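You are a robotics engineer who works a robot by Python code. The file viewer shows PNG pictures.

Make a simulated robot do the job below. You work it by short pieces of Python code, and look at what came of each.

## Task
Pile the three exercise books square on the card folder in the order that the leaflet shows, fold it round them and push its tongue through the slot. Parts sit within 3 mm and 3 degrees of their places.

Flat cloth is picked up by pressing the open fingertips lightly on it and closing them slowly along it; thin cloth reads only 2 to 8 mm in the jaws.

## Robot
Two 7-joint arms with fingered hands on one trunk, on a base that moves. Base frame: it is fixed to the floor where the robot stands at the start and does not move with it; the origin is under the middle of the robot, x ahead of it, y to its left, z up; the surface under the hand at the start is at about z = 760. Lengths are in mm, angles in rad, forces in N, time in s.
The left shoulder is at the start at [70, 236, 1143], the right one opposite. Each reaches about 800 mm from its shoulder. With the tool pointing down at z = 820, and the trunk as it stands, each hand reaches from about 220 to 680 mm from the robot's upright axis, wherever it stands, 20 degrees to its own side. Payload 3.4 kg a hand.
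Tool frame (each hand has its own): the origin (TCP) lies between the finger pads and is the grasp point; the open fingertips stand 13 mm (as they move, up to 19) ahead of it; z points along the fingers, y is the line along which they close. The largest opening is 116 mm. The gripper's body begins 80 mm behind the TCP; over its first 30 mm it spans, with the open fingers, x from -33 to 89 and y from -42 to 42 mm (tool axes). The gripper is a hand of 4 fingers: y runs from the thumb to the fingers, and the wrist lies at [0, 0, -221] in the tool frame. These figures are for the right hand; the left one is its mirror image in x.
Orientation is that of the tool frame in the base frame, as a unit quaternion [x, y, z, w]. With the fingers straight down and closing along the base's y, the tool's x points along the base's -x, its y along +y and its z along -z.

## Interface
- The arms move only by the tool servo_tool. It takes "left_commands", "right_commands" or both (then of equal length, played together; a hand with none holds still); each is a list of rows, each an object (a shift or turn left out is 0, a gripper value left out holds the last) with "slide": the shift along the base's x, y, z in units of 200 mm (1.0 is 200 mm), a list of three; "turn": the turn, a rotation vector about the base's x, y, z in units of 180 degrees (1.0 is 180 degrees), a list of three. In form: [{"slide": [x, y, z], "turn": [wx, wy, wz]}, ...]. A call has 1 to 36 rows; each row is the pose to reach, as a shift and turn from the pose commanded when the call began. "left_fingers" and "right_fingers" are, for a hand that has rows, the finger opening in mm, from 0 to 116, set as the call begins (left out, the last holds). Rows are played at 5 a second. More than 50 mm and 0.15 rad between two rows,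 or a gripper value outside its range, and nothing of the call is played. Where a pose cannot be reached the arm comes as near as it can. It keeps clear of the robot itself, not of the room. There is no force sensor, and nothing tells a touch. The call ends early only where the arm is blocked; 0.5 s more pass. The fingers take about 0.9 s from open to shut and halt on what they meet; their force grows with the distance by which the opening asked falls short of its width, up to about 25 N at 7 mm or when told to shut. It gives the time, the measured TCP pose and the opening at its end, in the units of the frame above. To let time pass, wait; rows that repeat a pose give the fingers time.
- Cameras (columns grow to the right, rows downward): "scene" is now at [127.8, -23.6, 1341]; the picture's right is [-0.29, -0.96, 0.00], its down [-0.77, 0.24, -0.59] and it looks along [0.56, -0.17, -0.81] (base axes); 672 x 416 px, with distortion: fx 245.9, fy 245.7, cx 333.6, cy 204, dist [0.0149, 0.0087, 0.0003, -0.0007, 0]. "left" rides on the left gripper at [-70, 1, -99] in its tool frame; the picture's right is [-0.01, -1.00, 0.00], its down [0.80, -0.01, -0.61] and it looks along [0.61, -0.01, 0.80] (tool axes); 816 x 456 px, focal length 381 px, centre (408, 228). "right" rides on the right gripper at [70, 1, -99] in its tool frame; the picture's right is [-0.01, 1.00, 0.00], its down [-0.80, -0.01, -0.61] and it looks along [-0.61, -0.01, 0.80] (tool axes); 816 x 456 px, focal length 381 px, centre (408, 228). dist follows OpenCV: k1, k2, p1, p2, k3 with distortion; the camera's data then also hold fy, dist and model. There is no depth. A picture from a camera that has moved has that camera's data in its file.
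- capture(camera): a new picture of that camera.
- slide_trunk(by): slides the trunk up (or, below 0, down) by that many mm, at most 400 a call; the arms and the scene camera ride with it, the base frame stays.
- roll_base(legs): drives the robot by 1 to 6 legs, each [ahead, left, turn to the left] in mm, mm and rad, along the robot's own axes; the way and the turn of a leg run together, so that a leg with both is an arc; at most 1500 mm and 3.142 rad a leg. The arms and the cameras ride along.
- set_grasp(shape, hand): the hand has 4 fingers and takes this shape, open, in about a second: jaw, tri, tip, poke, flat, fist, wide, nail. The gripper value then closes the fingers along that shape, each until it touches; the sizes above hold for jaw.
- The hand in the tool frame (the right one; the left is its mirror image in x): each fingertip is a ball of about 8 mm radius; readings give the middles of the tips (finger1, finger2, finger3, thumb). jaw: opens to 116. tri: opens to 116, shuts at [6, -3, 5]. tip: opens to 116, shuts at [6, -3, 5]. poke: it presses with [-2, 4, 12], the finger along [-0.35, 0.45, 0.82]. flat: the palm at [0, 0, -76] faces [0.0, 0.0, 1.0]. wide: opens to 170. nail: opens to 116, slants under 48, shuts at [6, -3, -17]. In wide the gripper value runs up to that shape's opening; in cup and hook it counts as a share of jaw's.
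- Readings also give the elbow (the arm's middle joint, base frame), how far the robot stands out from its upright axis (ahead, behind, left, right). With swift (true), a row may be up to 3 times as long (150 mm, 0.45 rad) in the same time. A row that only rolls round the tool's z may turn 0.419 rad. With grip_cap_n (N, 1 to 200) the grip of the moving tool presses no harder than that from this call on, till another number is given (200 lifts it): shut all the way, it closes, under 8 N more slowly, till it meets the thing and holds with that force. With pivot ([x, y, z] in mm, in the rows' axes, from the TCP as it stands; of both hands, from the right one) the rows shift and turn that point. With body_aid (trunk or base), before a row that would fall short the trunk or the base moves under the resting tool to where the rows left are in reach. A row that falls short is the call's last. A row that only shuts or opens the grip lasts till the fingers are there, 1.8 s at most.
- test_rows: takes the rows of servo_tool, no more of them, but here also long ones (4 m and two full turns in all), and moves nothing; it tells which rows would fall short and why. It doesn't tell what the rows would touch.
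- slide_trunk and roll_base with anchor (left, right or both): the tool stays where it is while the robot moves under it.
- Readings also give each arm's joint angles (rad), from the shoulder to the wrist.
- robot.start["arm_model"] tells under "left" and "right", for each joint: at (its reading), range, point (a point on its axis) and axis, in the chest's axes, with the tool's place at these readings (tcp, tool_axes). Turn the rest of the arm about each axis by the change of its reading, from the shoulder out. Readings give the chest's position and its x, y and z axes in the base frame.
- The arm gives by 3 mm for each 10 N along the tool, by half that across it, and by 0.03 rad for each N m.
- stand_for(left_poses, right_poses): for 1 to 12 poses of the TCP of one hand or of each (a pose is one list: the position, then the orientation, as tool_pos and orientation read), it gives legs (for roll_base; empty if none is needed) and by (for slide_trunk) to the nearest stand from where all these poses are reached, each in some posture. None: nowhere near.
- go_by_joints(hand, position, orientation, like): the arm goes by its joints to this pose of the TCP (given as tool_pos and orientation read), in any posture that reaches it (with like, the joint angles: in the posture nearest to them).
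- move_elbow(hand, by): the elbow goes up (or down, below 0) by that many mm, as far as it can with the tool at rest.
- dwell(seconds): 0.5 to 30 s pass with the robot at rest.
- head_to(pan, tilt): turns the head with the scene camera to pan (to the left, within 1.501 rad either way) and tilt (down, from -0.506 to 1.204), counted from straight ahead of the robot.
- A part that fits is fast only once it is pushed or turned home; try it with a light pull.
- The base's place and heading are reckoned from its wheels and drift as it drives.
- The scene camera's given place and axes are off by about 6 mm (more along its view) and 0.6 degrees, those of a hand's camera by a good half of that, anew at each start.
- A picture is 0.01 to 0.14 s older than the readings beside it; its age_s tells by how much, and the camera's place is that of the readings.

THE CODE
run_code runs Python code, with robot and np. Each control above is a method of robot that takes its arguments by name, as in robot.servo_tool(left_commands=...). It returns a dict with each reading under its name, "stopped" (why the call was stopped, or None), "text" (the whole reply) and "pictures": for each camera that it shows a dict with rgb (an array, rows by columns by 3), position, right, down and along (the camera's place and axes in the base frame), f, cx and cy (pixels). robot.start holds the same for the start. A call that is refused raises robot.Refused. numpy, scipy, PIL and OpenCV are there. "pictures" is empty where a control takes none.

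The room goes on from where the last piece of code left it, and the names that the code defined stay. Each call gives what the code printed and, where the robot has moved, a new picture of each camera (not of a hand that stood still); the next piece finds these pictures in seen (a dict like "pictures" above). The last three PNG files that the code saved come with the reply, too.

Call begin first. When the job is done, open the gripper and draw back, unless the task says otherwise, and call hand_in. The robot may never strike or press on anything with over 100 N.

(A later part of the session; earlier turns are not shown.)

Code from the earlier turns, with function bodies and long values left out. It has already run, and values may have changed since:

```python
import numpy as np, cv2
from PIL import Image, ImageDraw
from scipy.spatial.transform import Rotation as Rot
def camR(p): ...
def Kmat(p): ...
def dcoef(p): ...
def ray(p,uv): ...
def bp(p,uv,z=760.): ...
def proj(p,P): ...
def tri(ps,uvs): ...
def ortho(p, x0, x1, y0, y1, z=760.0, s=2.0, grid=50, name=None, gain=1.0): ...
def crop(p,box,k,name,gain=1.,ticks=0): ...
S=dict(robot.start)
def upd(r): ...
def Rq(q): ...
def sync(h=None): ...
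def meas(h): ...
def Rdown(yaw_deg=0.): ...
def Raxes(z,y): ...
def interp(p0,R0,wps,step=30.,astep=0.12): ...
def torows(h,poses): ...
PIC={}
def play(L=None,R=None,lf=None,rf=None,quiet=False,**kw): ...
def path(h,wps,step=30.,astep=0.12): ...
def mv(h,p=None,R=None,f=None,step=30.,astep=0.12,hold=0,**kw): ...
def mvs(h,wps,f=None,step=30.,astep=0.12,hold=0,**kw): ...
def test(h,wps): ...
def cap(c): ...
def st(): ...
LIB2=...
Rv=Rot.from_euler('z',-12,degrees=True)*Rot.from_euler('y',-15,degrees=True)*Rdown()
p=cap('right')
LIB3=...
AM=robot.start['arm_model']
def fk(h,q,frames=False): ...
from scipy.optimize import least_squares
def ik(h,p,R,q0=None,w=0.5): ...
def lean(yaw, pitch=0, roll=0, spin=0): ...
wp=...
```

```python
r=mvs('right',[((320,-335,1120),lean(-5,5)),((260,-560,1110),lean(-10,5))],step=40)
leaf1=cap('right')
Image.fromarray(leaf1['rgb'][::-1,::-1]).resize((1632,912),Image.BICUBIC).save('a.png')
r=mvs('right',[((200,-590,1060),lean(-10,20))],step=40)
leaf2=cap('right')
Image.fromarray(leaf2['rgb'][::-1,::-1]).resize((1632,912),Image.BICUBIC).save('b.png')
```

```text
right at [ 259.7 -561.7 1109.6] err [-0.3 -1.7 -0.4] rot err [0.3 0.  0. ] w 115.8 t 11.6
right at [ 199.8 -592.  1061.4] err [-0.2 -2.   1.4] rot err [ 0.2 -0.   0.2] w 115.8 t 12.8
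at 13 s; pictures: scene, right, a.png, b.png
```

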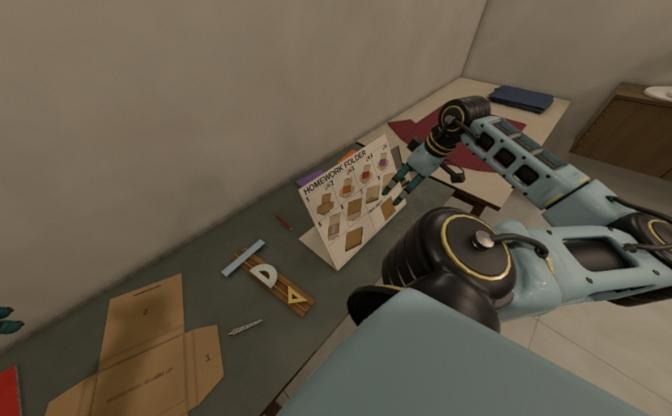

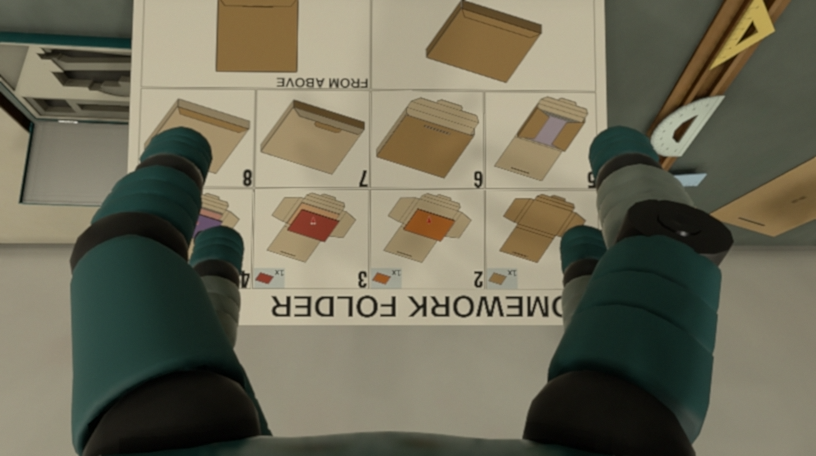

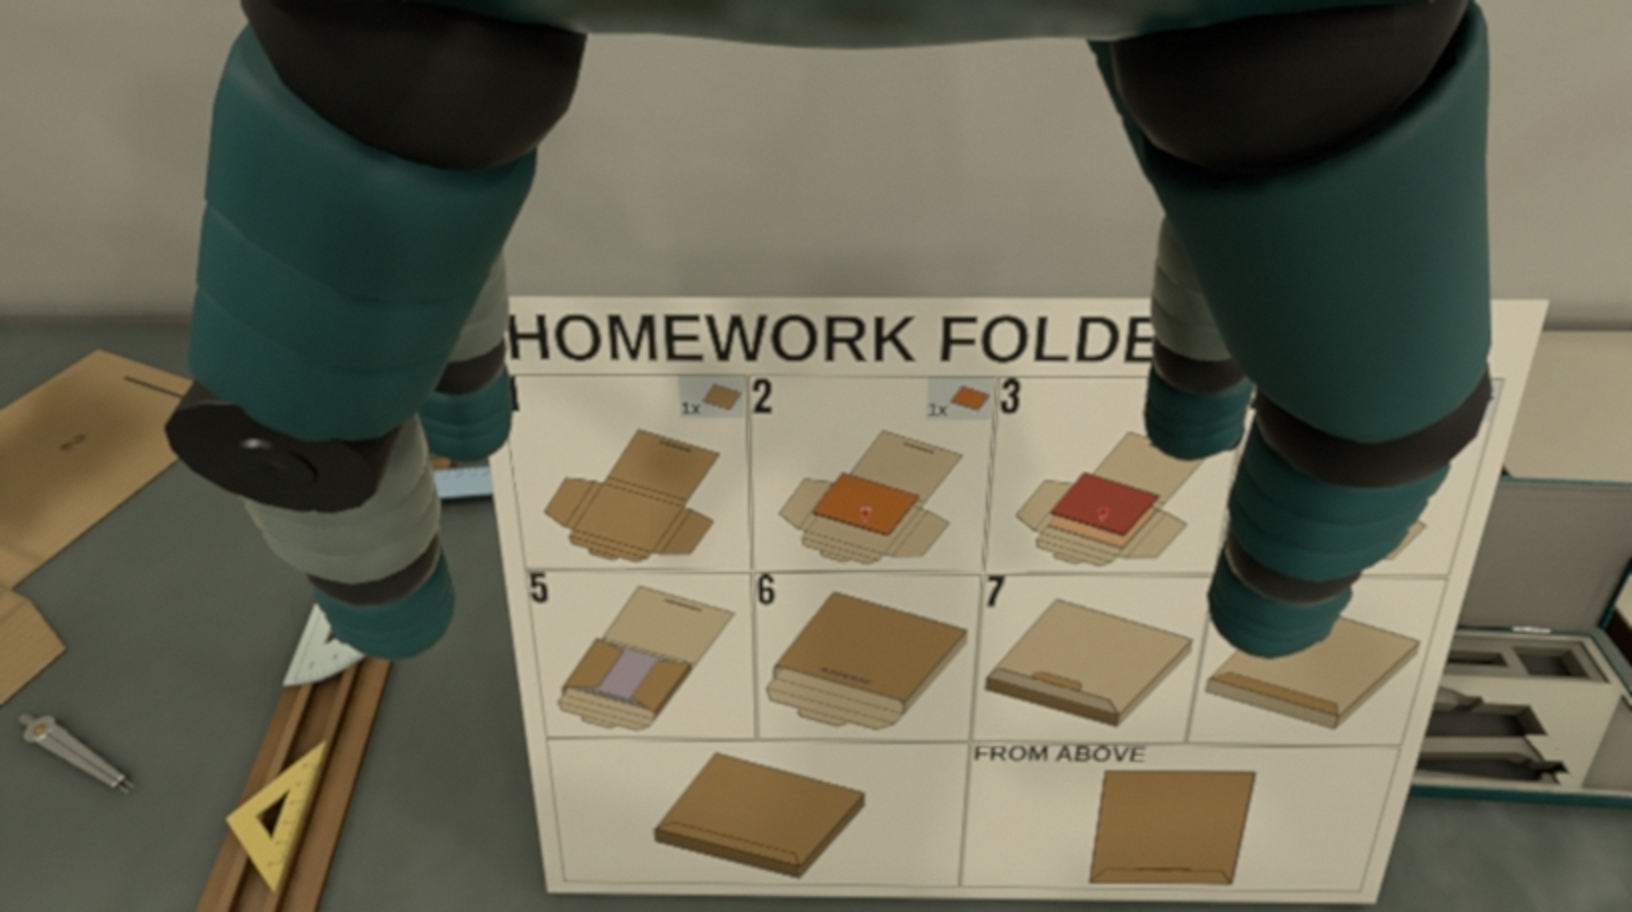

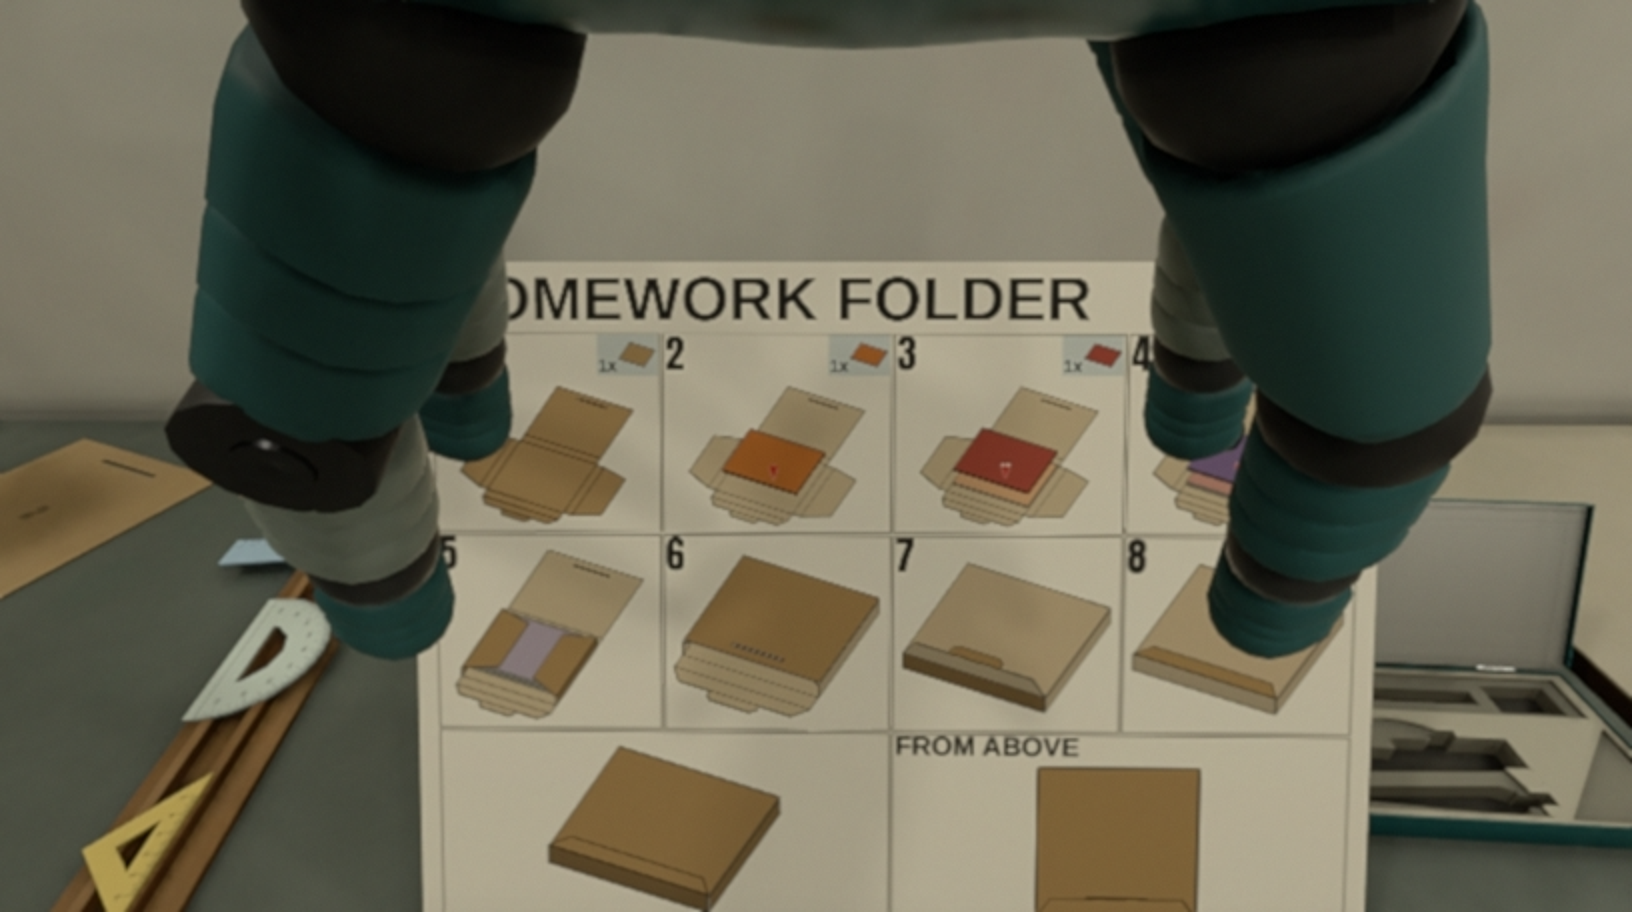

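```python
def unflip(u,v): return (815-(u-0.5)/2,455-(v-0.5)/2)
pts={'2tl':((748,375),(663,334)),'3tl':((996,377),(894,335)),'7bl':((968,742),(891,731)),'6bl':((761,739),(663,730)),'7tl':((983,573),(892,537))}
P={}
for k,(a,b) in pts.items():
    P[k],e=tri([leaf1,leaf2],[unflip(*a),unflip(*b)]); print(k,P[k],e)
```

```text
2tl [ 417.72  -561.853  995.81 ] [array([-0.4,  0.1]), array([ 0.4, -0.1])]
3tl [ 399.072 -661.059  994.914] [array([-0.5,  0.2]), array([ 0.4, -0.2])]
7bl [ 311.098 -643.349  844.621] [array([-0.5,  0.2]), array([ 0.5, -0.2])]
6bl [ 328.924 -545.515  846.788] [array([ 1.2, -0.6]), array([-1.3,  0.6])]
7tl [ 356.009 -653.031  917.942] [array([ 0.3, -0.1]), array([-0.3,  0.1])]
at 13 s; pictures: none, as the robot has not moved
```

```python
A=np.array(list(P.values())); c0=A.mean(0); n=np.linalg.svd(A-c0)[2][2]; n*=np.sign(n[2]); print(n)
CAMT={'right':np.array([70,1,-99.]),'left':np.array([-70,1,-99.])}
CAMA={'right':np.array([-.61,-.01,.80]),'left':np.array([.61,-.01,.80])}
def look_pose(h,target,R,dist):
    a=R.apply(CAMA[h]); a/=np.linalg.norm(a)
    return np.array(target)-a*dist-R.apply(CAMT[h])
u=(P['3tl']-P['2tl']); v=(P['7tl']-P['3tl'])
Rl=lean(-10.5,22)
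tg=P['3tl']+u*1.0+v*1.35
pp=look_pose('right',tg,Rl,200); print(pp)
print(test('right',[(pp,Rl)]))
mv('right',pp,Rl)
leaf3=cap('right')
Image.fromarray(leaf3['rgb'][::-1,::-1]).crop((150,60,666,456)).resize((1548,1188),Image.BICUBIC).save('a.png')
tg=P['3tl']+u*0.0+v*1.35
pp=look_pose('right',tg,Rl,200)
mv('right',pp,Rl)
leaf4=cap('right')
Image.fromarray(leaf4['rgb'][::-1,::-1]).crop((150,60,666,456)).resize((1548,1188),Image.BICUBIC).save('b.png')
```

```text
[-0.845  0.142  0.515]
[ 253.622 -735.695  926.564]
every row is in reach
right fingertips at the last pose, as now bent (base frame): [[250.0, -668.0, 916.0], [284.0, -674.0, 930.0], [260.0, -804.0, 930.0], [226.0, -798.0, 915.0]]
right at [ 253.8 -735.1  927.8] err [0.2 0.6 1.2] rot err [-0.  -0.1  0.4] w 115.8 t 14.8
right at [ 271.3 -636.3  927.2] err [-1.   0.2 -0.3] rot err [ 0.  -0.1  0.1] w 115.8 t 16.2
at 16 s; pictures: scene, right, a.png, b.png
```

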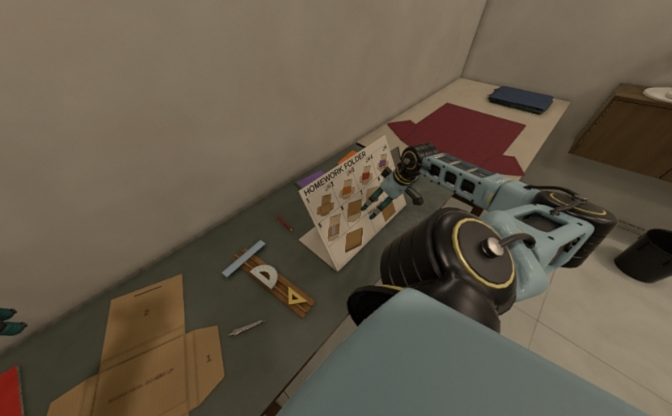

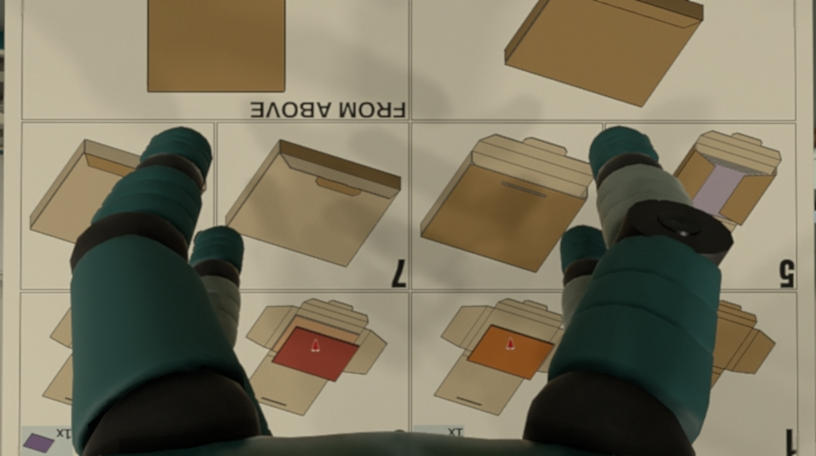

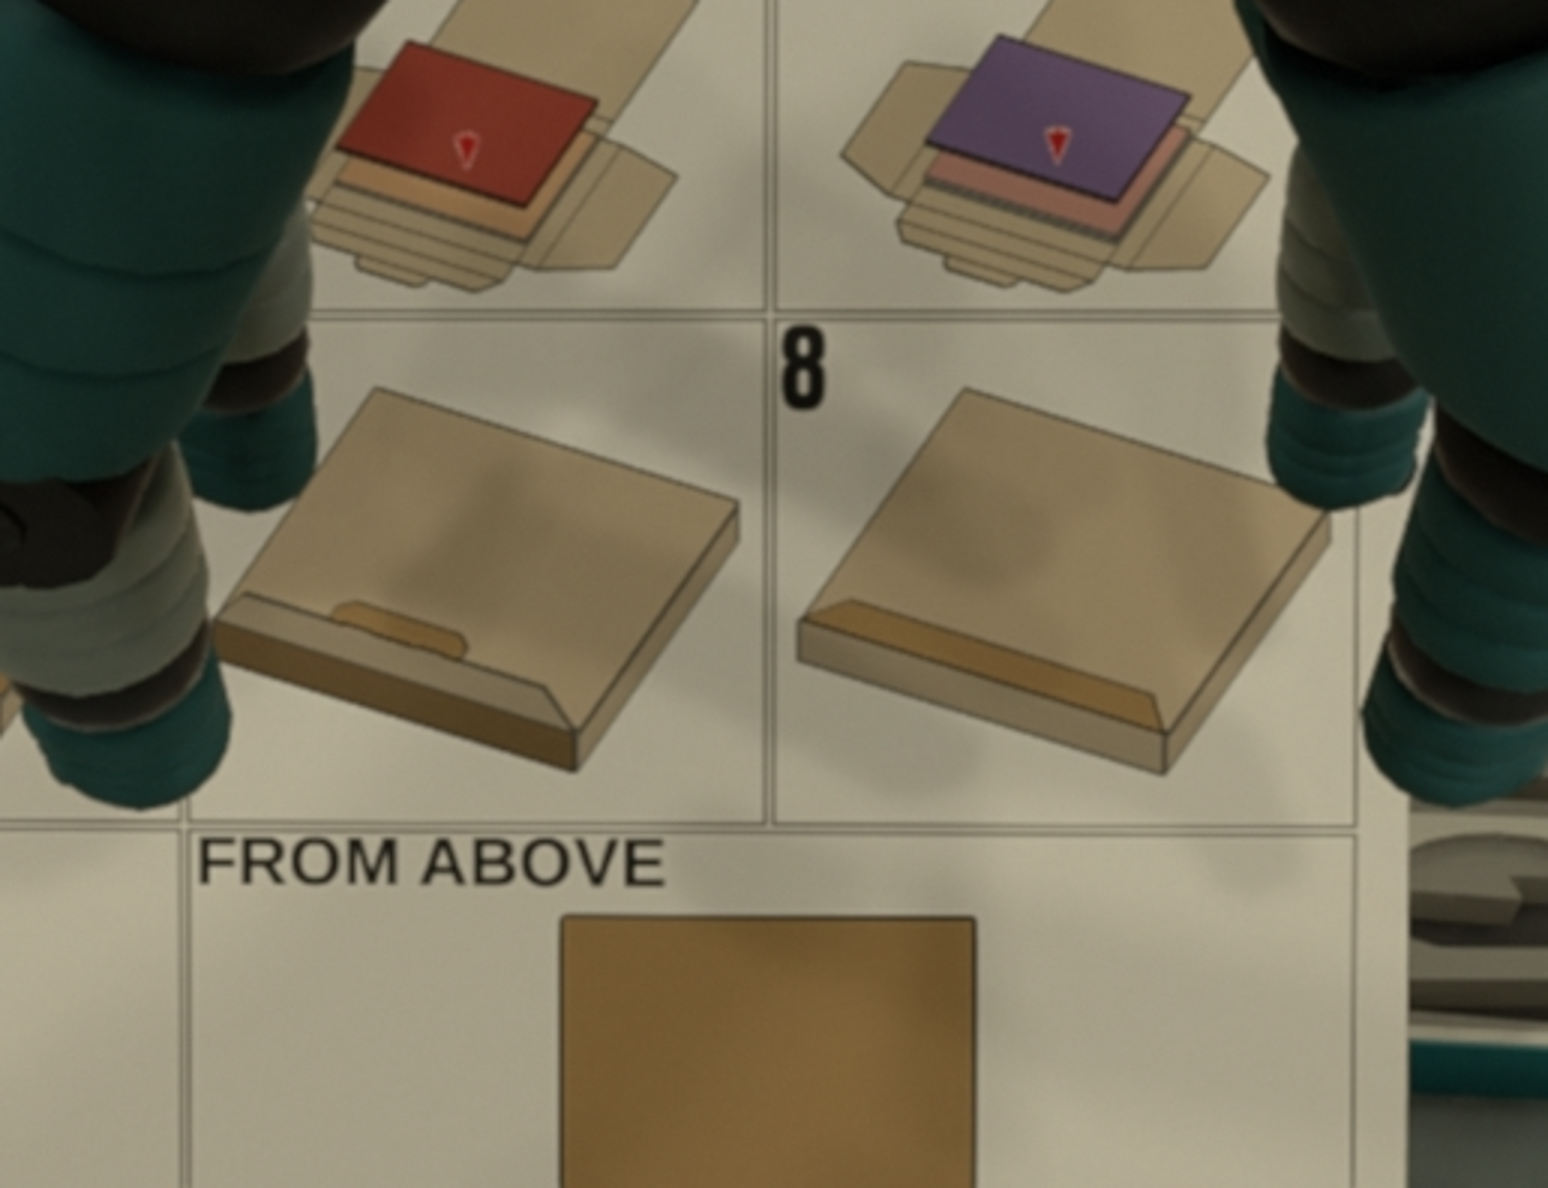

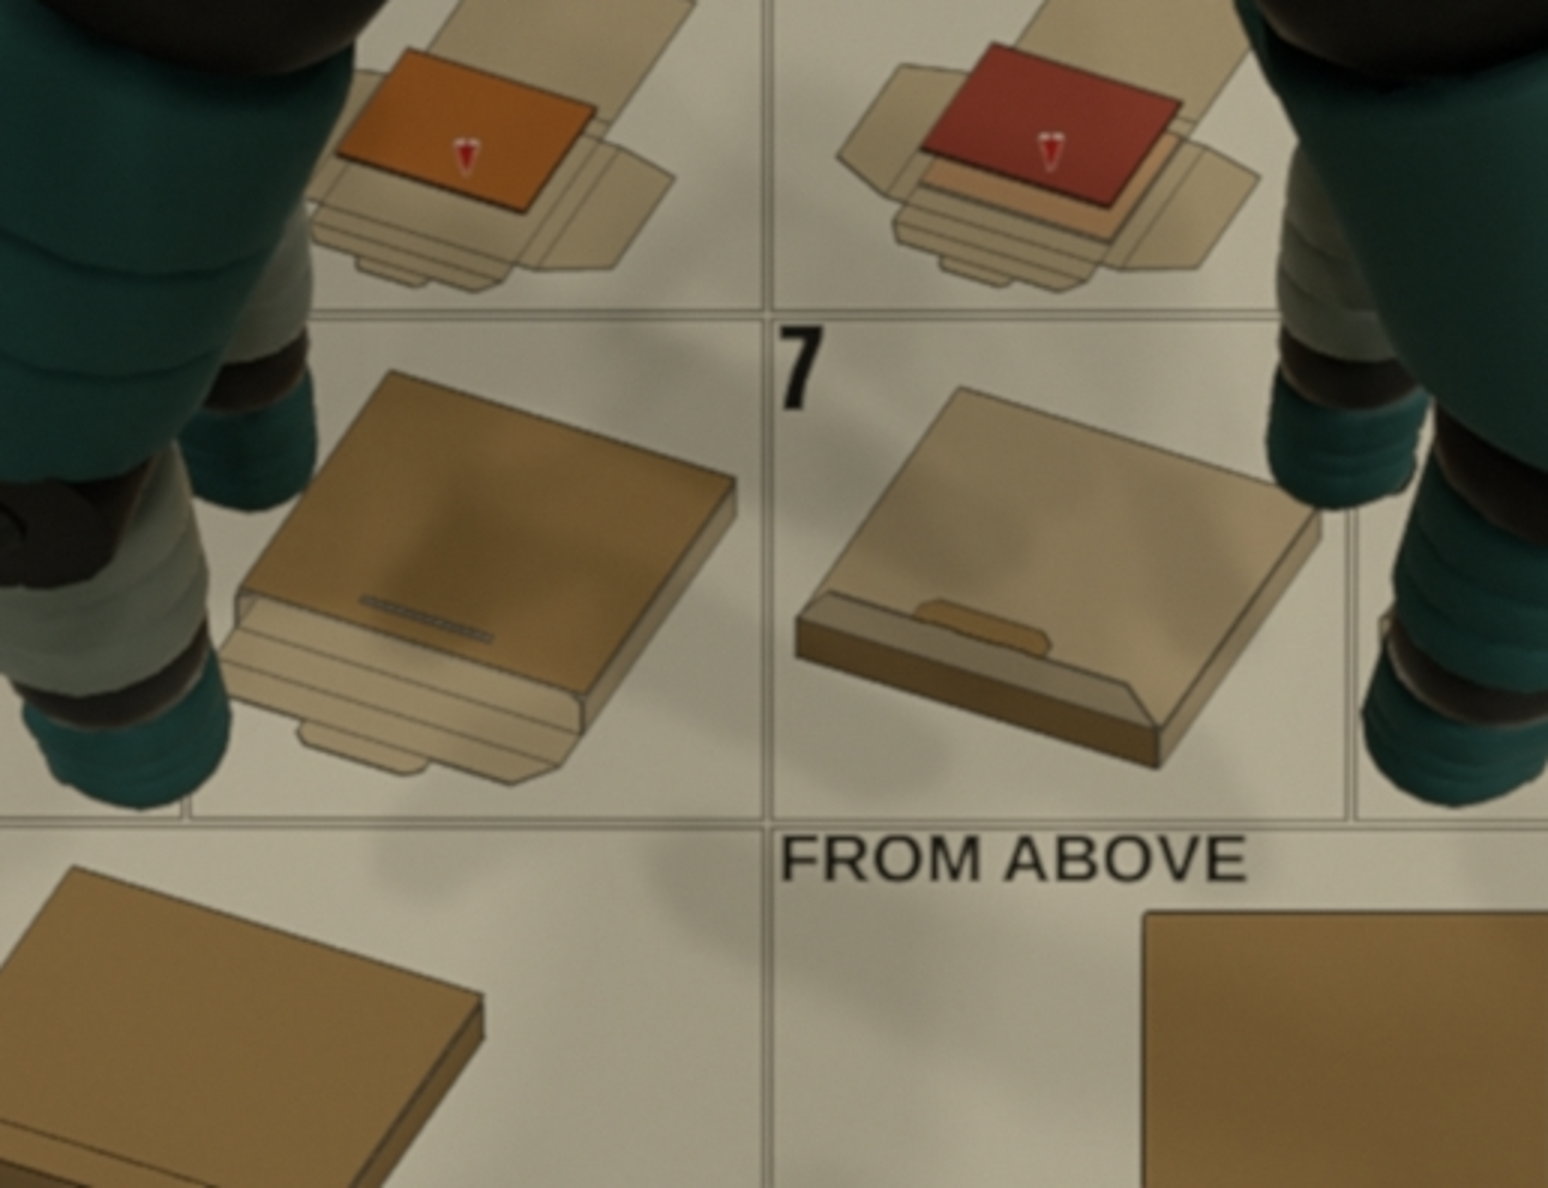

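```python
wp=[((220,-620,1010),lean(-10,20)),((260,-620,1130),lean(-10,12)),((430,-650,1130),lean(-20,-5))]
print(test('right',wp))
```

```text
every row is in reach
right fingertips at the last pose, as now bent (base frame): [[434.0, -581.0, 1127.0], [469.0, -594.0, 1124.0], [424.0, -718.0, 1124.0], [389.0, -706.0, 1127.0]]
at 16 s; pictures: scene
```

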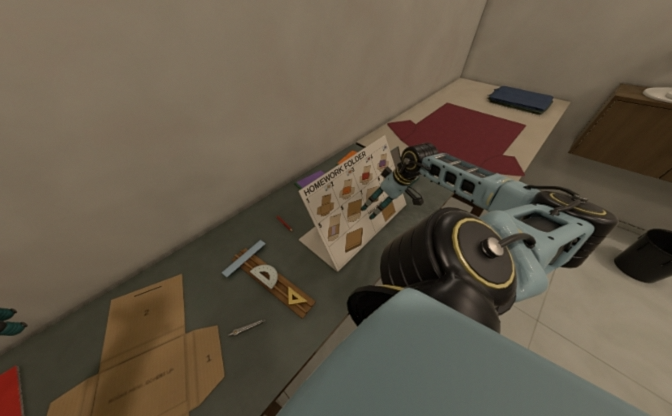

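```python
mvs('right',wp,step=40)
b1=cap('right'); st()
Image.fromarray(b1['rgb'][::-1,::-1]).resize((1632,912),Image.BICUBIC).save('a.png')
ortho(b1,300,800,-1200,-400,z=765,s=1.8,name='b.png',gain=1.3);
```

```text
right at [ 429.  -649.7 1129.8] err [-1.   0.3 -0.2] rot err [ 0.5 -0.1  0. ] w 115.8 t 19.2
left_tool_pos [558.3, 118.6, 1113.8]
left_orientation [0.0, 1.0, 0.001, -0.001]
left_gripper_width 115.8
left_joint angles [1.47, 0.384, -1.183, 1.25, -1.78, 1.869, -0.756]
left_elbow [334.1, 316.1, 1253.4]
right_tool_pos [429.0, -649.7, 1129.8]
right_orientation [0.173, 0.984, 0.012, -0.043]
right_gripper_width 115.8
right_joint angles [1.714, 1.143, -1.4, 0.593, -1.801, 1.873, 1.347]
right_elbow [207.7, -475.2, 1290.6]
robot x, y, heading [1.4, -1.0, -0.001]
chest position [4.8, -1.5, 1269.0]
trunk travel left (down, up) [-775.0, 165.0]
stands out [653.0, 263.0, 388.0, 730.0]
time 19.2
at 19 s; pictures: scene, right, a.png, b.png
```

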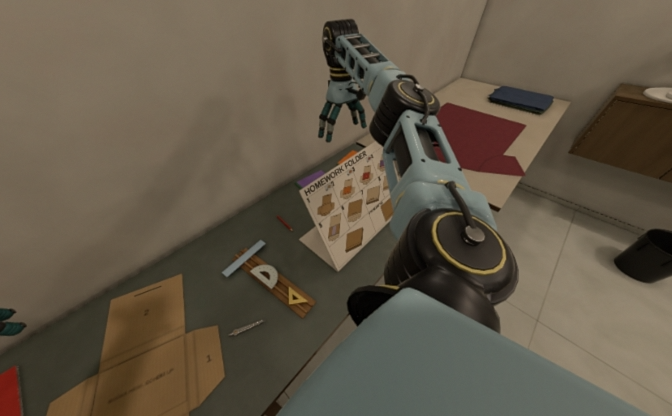

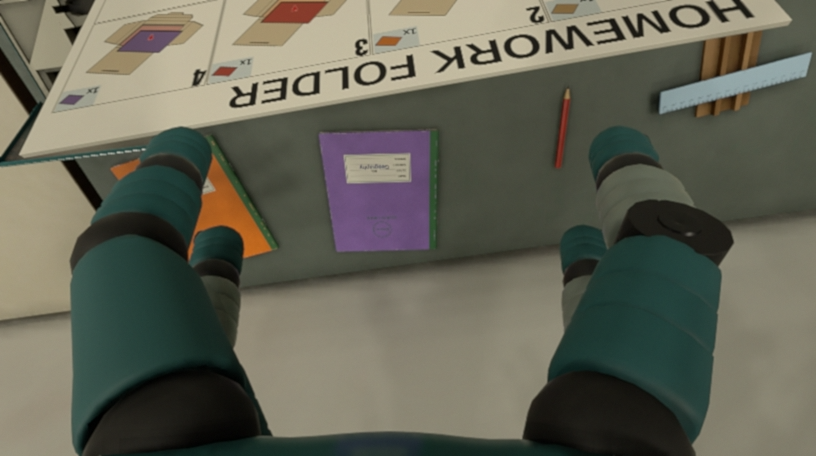

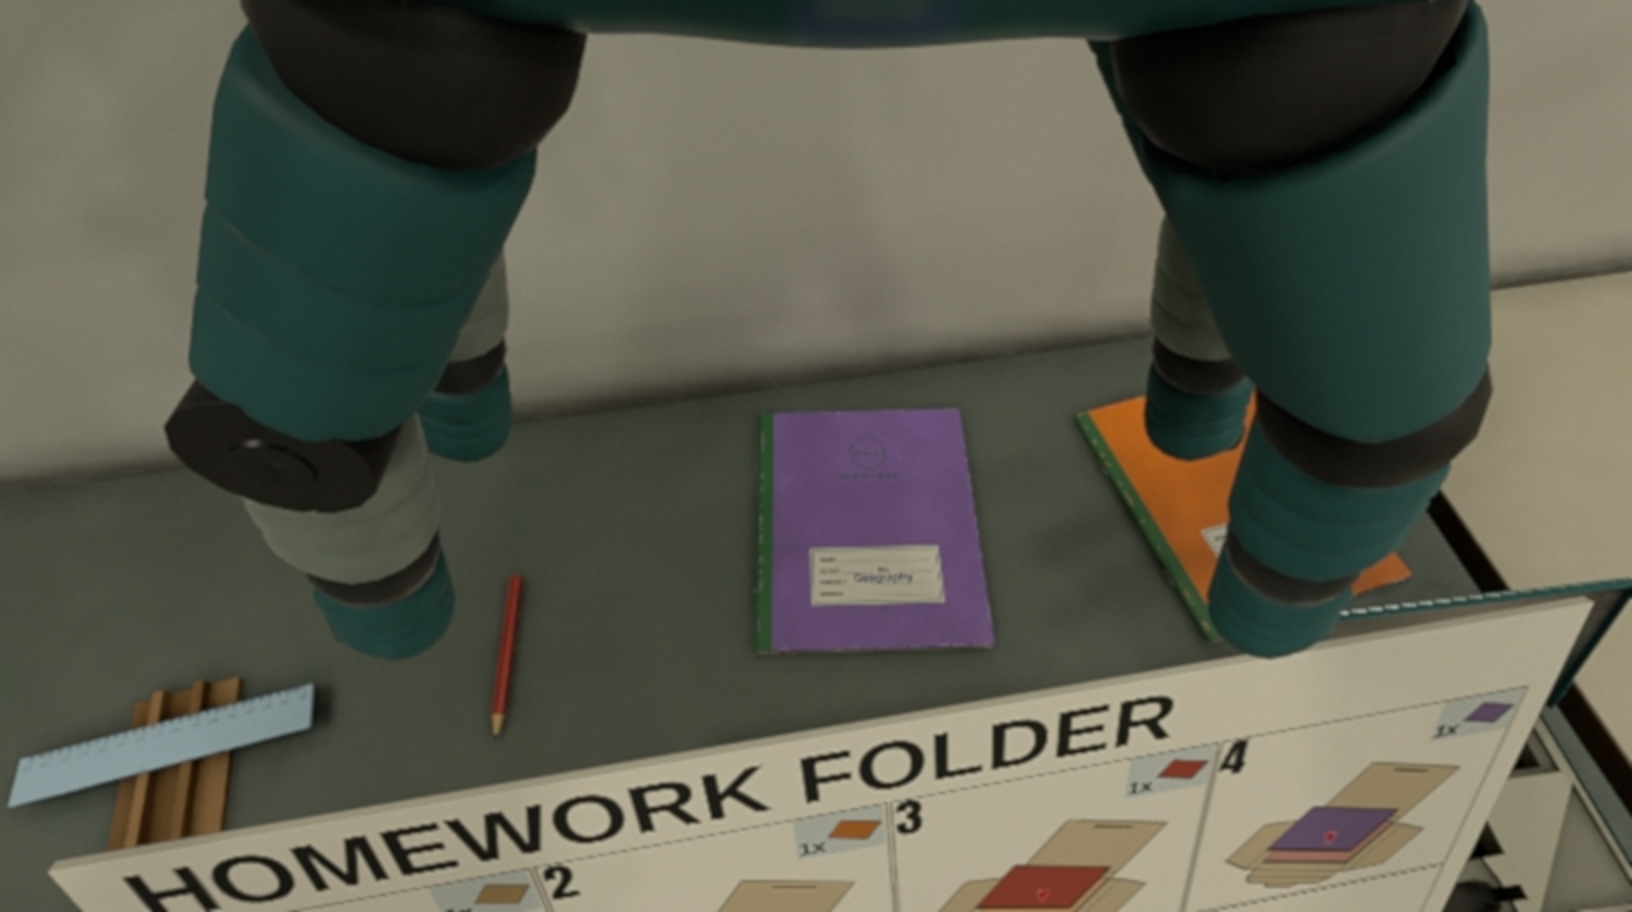

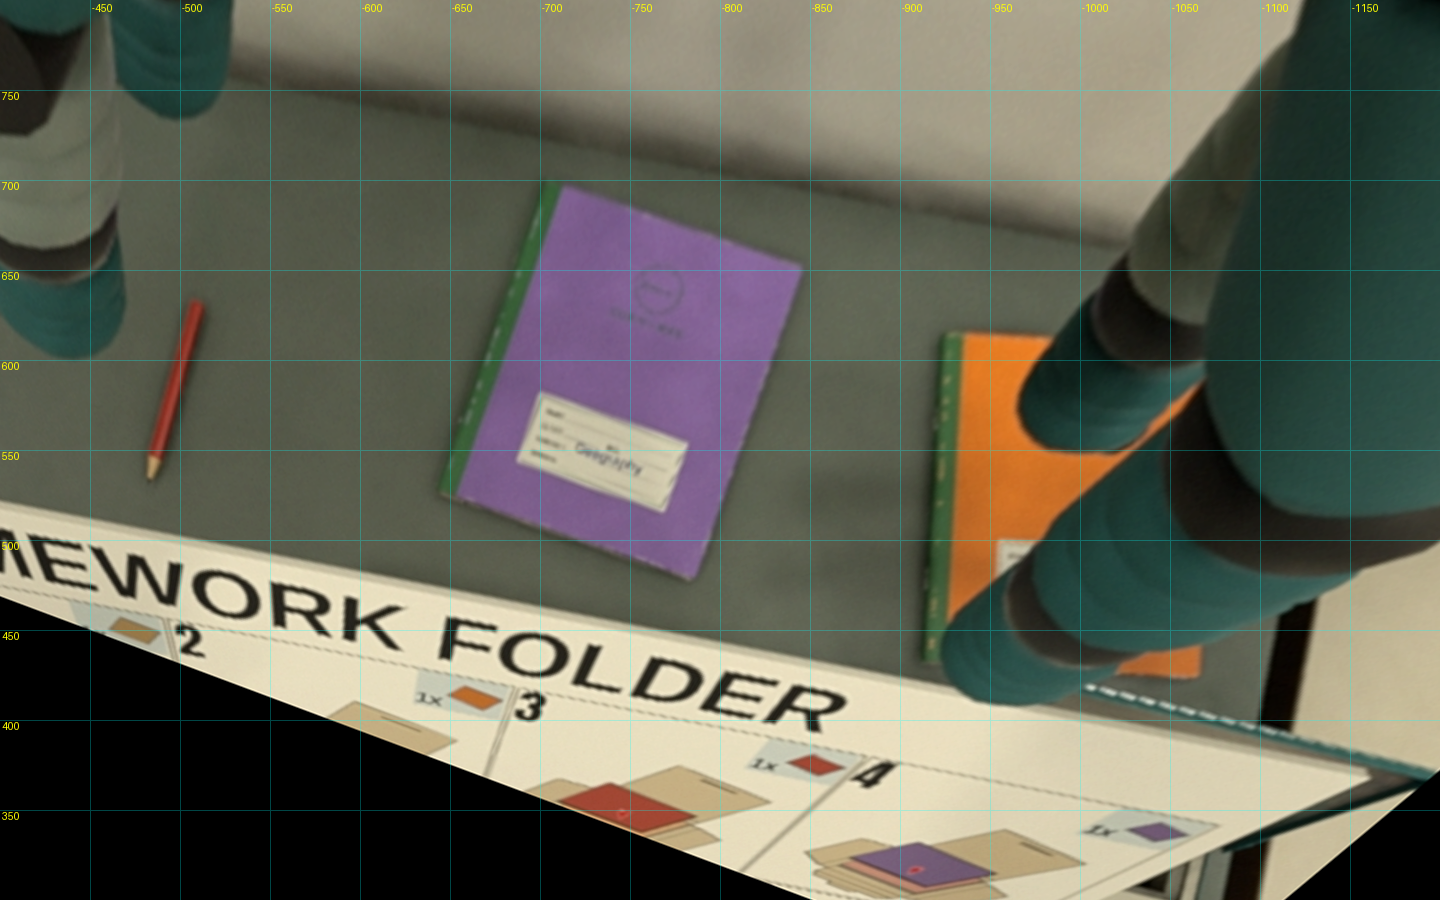

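```python
wp=[((420,-400,1130),lean(-10,0)),((420,-280,1080),lean(0,0))]
print(test('right',wp))
mvs('right',wp,step=45)
upd(robot.head_to(pan=0.1,tilt=1.0))
upd(robot.slide_trunk(by=-80)); sync(); st()
FC=np.array([520,70,760.])
# left camera: yaw -> rotation about z; camera sits on +x side at yaw 0
cands=[]
for yaw,pit,d in [(0,25,330),(-30,25,300),(-70,20,300),(-120,10,300),(40,20,300),(-170,0,300)]:
    R=lean(yaw,pit); p=look_pose('left',FC,R,d); q,e=ik('left',p,R); print(yaw,pit,p,q,round(e,1))
```

```text
every row is in reach
right fingertips at the last pose, as now bent (base frame): [[400.0, -214.0, 1076.0], [438.0, -214.0, 1076.0], [438.0, -346.0, 1076.0], [400.0, -346.0, 1076.0]]
right at [ 420.  -277.9 1080.3] err [0.  2.1 0.3] rot err [0.2 0.  0. ] w 115.8 t 22.1
left_tool_pos [559.5, 119.2, 1033.8]
left_orientation [0.0, 1.0, 0.001, -0.001]
left_gripper_width 115.8
left_joint angles [1.459, 0.38, -1.185, 1.246, -1.789, 1.861, -0.757]
left_elbow [331.8, 313.7, 1173.8]
right_tool_pos [420.5, -278.1, 1001.3]
right_orientation [0.0, 1.0, 0.002, 0.001]
right_gripper_width 115.8
right_joint angles [1.55, 1.218, -1.45, 2.047, -1.532, 1.656, 2.402]
right_elbow [189.7, -484.5, 1197.9]
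robot x, y, heading [1.4, -1.0, -0.001]
chest position [3.7, -1.2, 1194.2]
trunk travel left (down, up) [-703.0, 237.0]
stands out [654.0, 263.0, 388.0, 550.0]
time 25.3
0 25 [568.838  72.28  963.07 ] [ 1.279  0.457 -1.305  1.63  -2.217  1.519 -0.469] 0.0
-30 25 [557.74   50.499 933.763] [ 1.21   0.528 -1.305  1.653 -2.104  1.297 -1.006] 0.0
-70 20 [541.5    16.723 929.403] [ 1.214  0.407 -1.251  1.435 -1.827  1.353 -1.843] 0.0
-120 10 [478.736  -5.436 916.859] [ 1.258  0.269 -1.335  1.396 -1.746  1.567 -2.583] 0.0
40 20 [562.71  108.425 929.403] [ 1.247  0.355 -1.308  1.438 -2.24   1.716  0.112] 0.0
-170 0 [410.15   48.618 899.549] [ 1.785  0.393 -2.023  1.934 -1.571  1.166 -2.982] 27.8
at 25 s; pictures: scene, right, left
```

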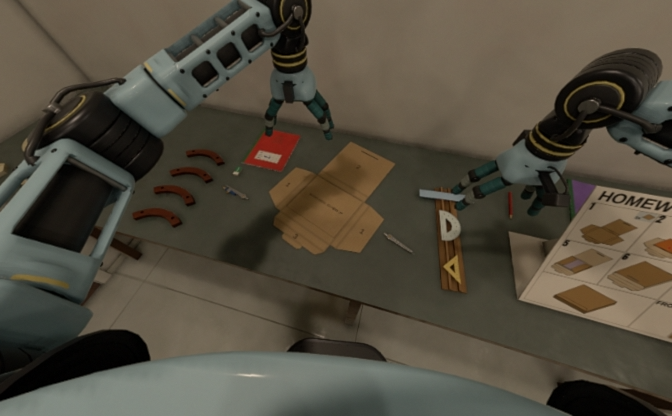

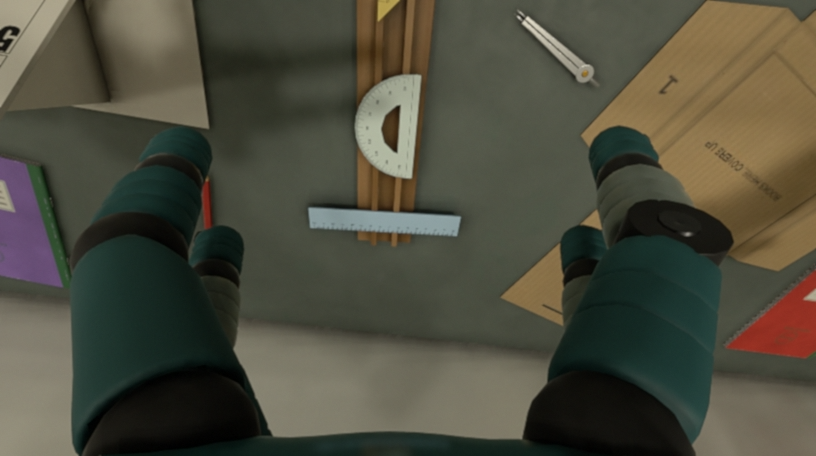

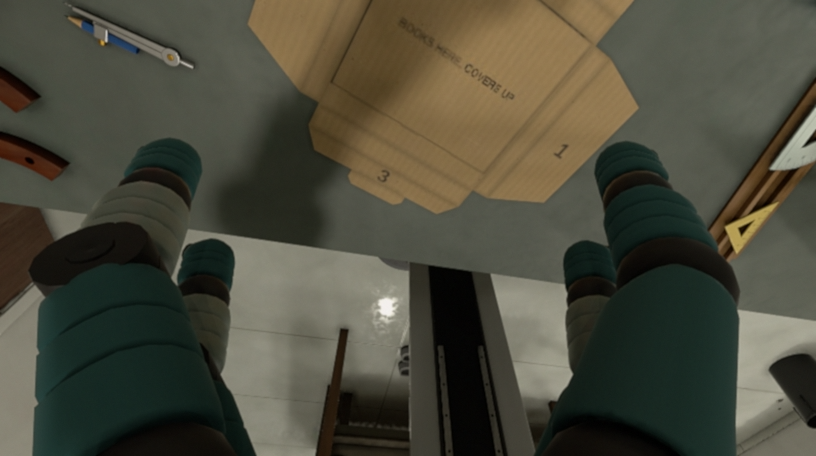

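```python
CAMR={'right':np.array([[-0.01,1.0,0.0],[-0.80,-0.01,-0.61],[-0.61,-0.01,0.80]]).T,'left':np.array([[-0.01,-1.0,0.0],[0.80,-0.01,-0.61],[0.61,-0.01,0.80]]).T}
def look_pose(h,target,R,dist,row=228,col=408):
    a=R.apply(CAMR[h]@np.array([(col-408)/380.7,(row-228)/380.7,1])); a/=np.linalg.norm(a)
    return np.array(target)-a*dist-R.apply(CAMT[h])
def snap(c):
    r=robot.capture(camera=c); p=dict(r['pictures'][c]); PIC[c]=p
    for k,v in r.items():
        if k!='pictures' and k!='text': S[k]=v
    if c!='scene': p['tp']=np.array(S[c+'_tool_pos']); p['tq']=np.array(S[c+'_orientation'])
    p['cam']=c
    return p
r=robot.capture(camera='left'); print(r.keys())
VL=[]
for yaw,pit,d,tg in [(0,15,330,(530,70)),(-31,15,350,(560,50)),(-70,10,300,(520,70)),(-120,0,300,(520,70)),(-60,-10,260,(480,90)),(40,10,300,(520,70)),(0,0,240,(480,90))]:
    R=lean(yaw,pit); p=look_pose('left',(*tg,760),R,d,row=150)
    t=test('left',[(p,R)])
    if 'every row' not in t: print(yaw,t); continue
    mv('left',p,R,step=45,astep=0.14,hold=1)
    VL.append(snap('left'))
def sheet(ps,name,cols=2,k=1.0,gain=1.2):
    ims=[np.clip(p['rgb']*gain,0,255).astype(np.uint8) for p in ps]
    H=max(i.shape[0] for i in ims);W=max(i.shape[1] for i in ims)
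    rows=(len(ims)+cols-1)//cols; o=np.zeros((rows*H,cols*W,3),np.uint8)
    for i,im in enumerate(ims): o[i//cols*H:i//cols*H+im.shape[0],i%cols*W:i%cols*W+im.shape[1]]=im
    I=Image.fromarray(o); I.resize((int(I.width*k),int(I.height*k)),Image.LANCZOS).save(name)
sheet(VL[:4],'a.png'); sheet(VL[4:],'b.png')
```

```text
dict_keys(['stopped', 'text', 'taken', 'pictures'])
left at [548.4  72.1 970.3] err [-1.1  0.5 -0.2] rot err [-0.3 -0.1 -0.2] w 115.8 t 27.0
left at [576.8  40.6 989.1] err [-4.   1.1 -1. ] rot err [-0.1  0.1 -0. ] w 115.8 t 28.5
left at [529.2  43.1 938.5] err [-2.2  0.5 -0.6] rot err [-0.2  0.1 -0.1] w 115.8 t 30.1
left at [488.5  18.4 932. ] err [-2.5  1.3  0.8] rot err [-0.   0.3  0. ] w 115.8 t 32.1
left at [510.9  34.2 884.5] err [-2.9  0.6 -1.2] rot err [-0.3  0.  -0.1] w 115.8 t 34.2
left at [538.8  91.  939.8] err [-3.1  0.9  0.7] rot err [-0.  -0.3  0.1] w 115.8 t 37.3
left at [511.7  91.6 876.6] err [-2.6  0.7 -0.6] rot err [ 0.   0.  -0.1] w 115.8 t 39.1
at 39 s; pictures: scene, left, a.png, b.png
```

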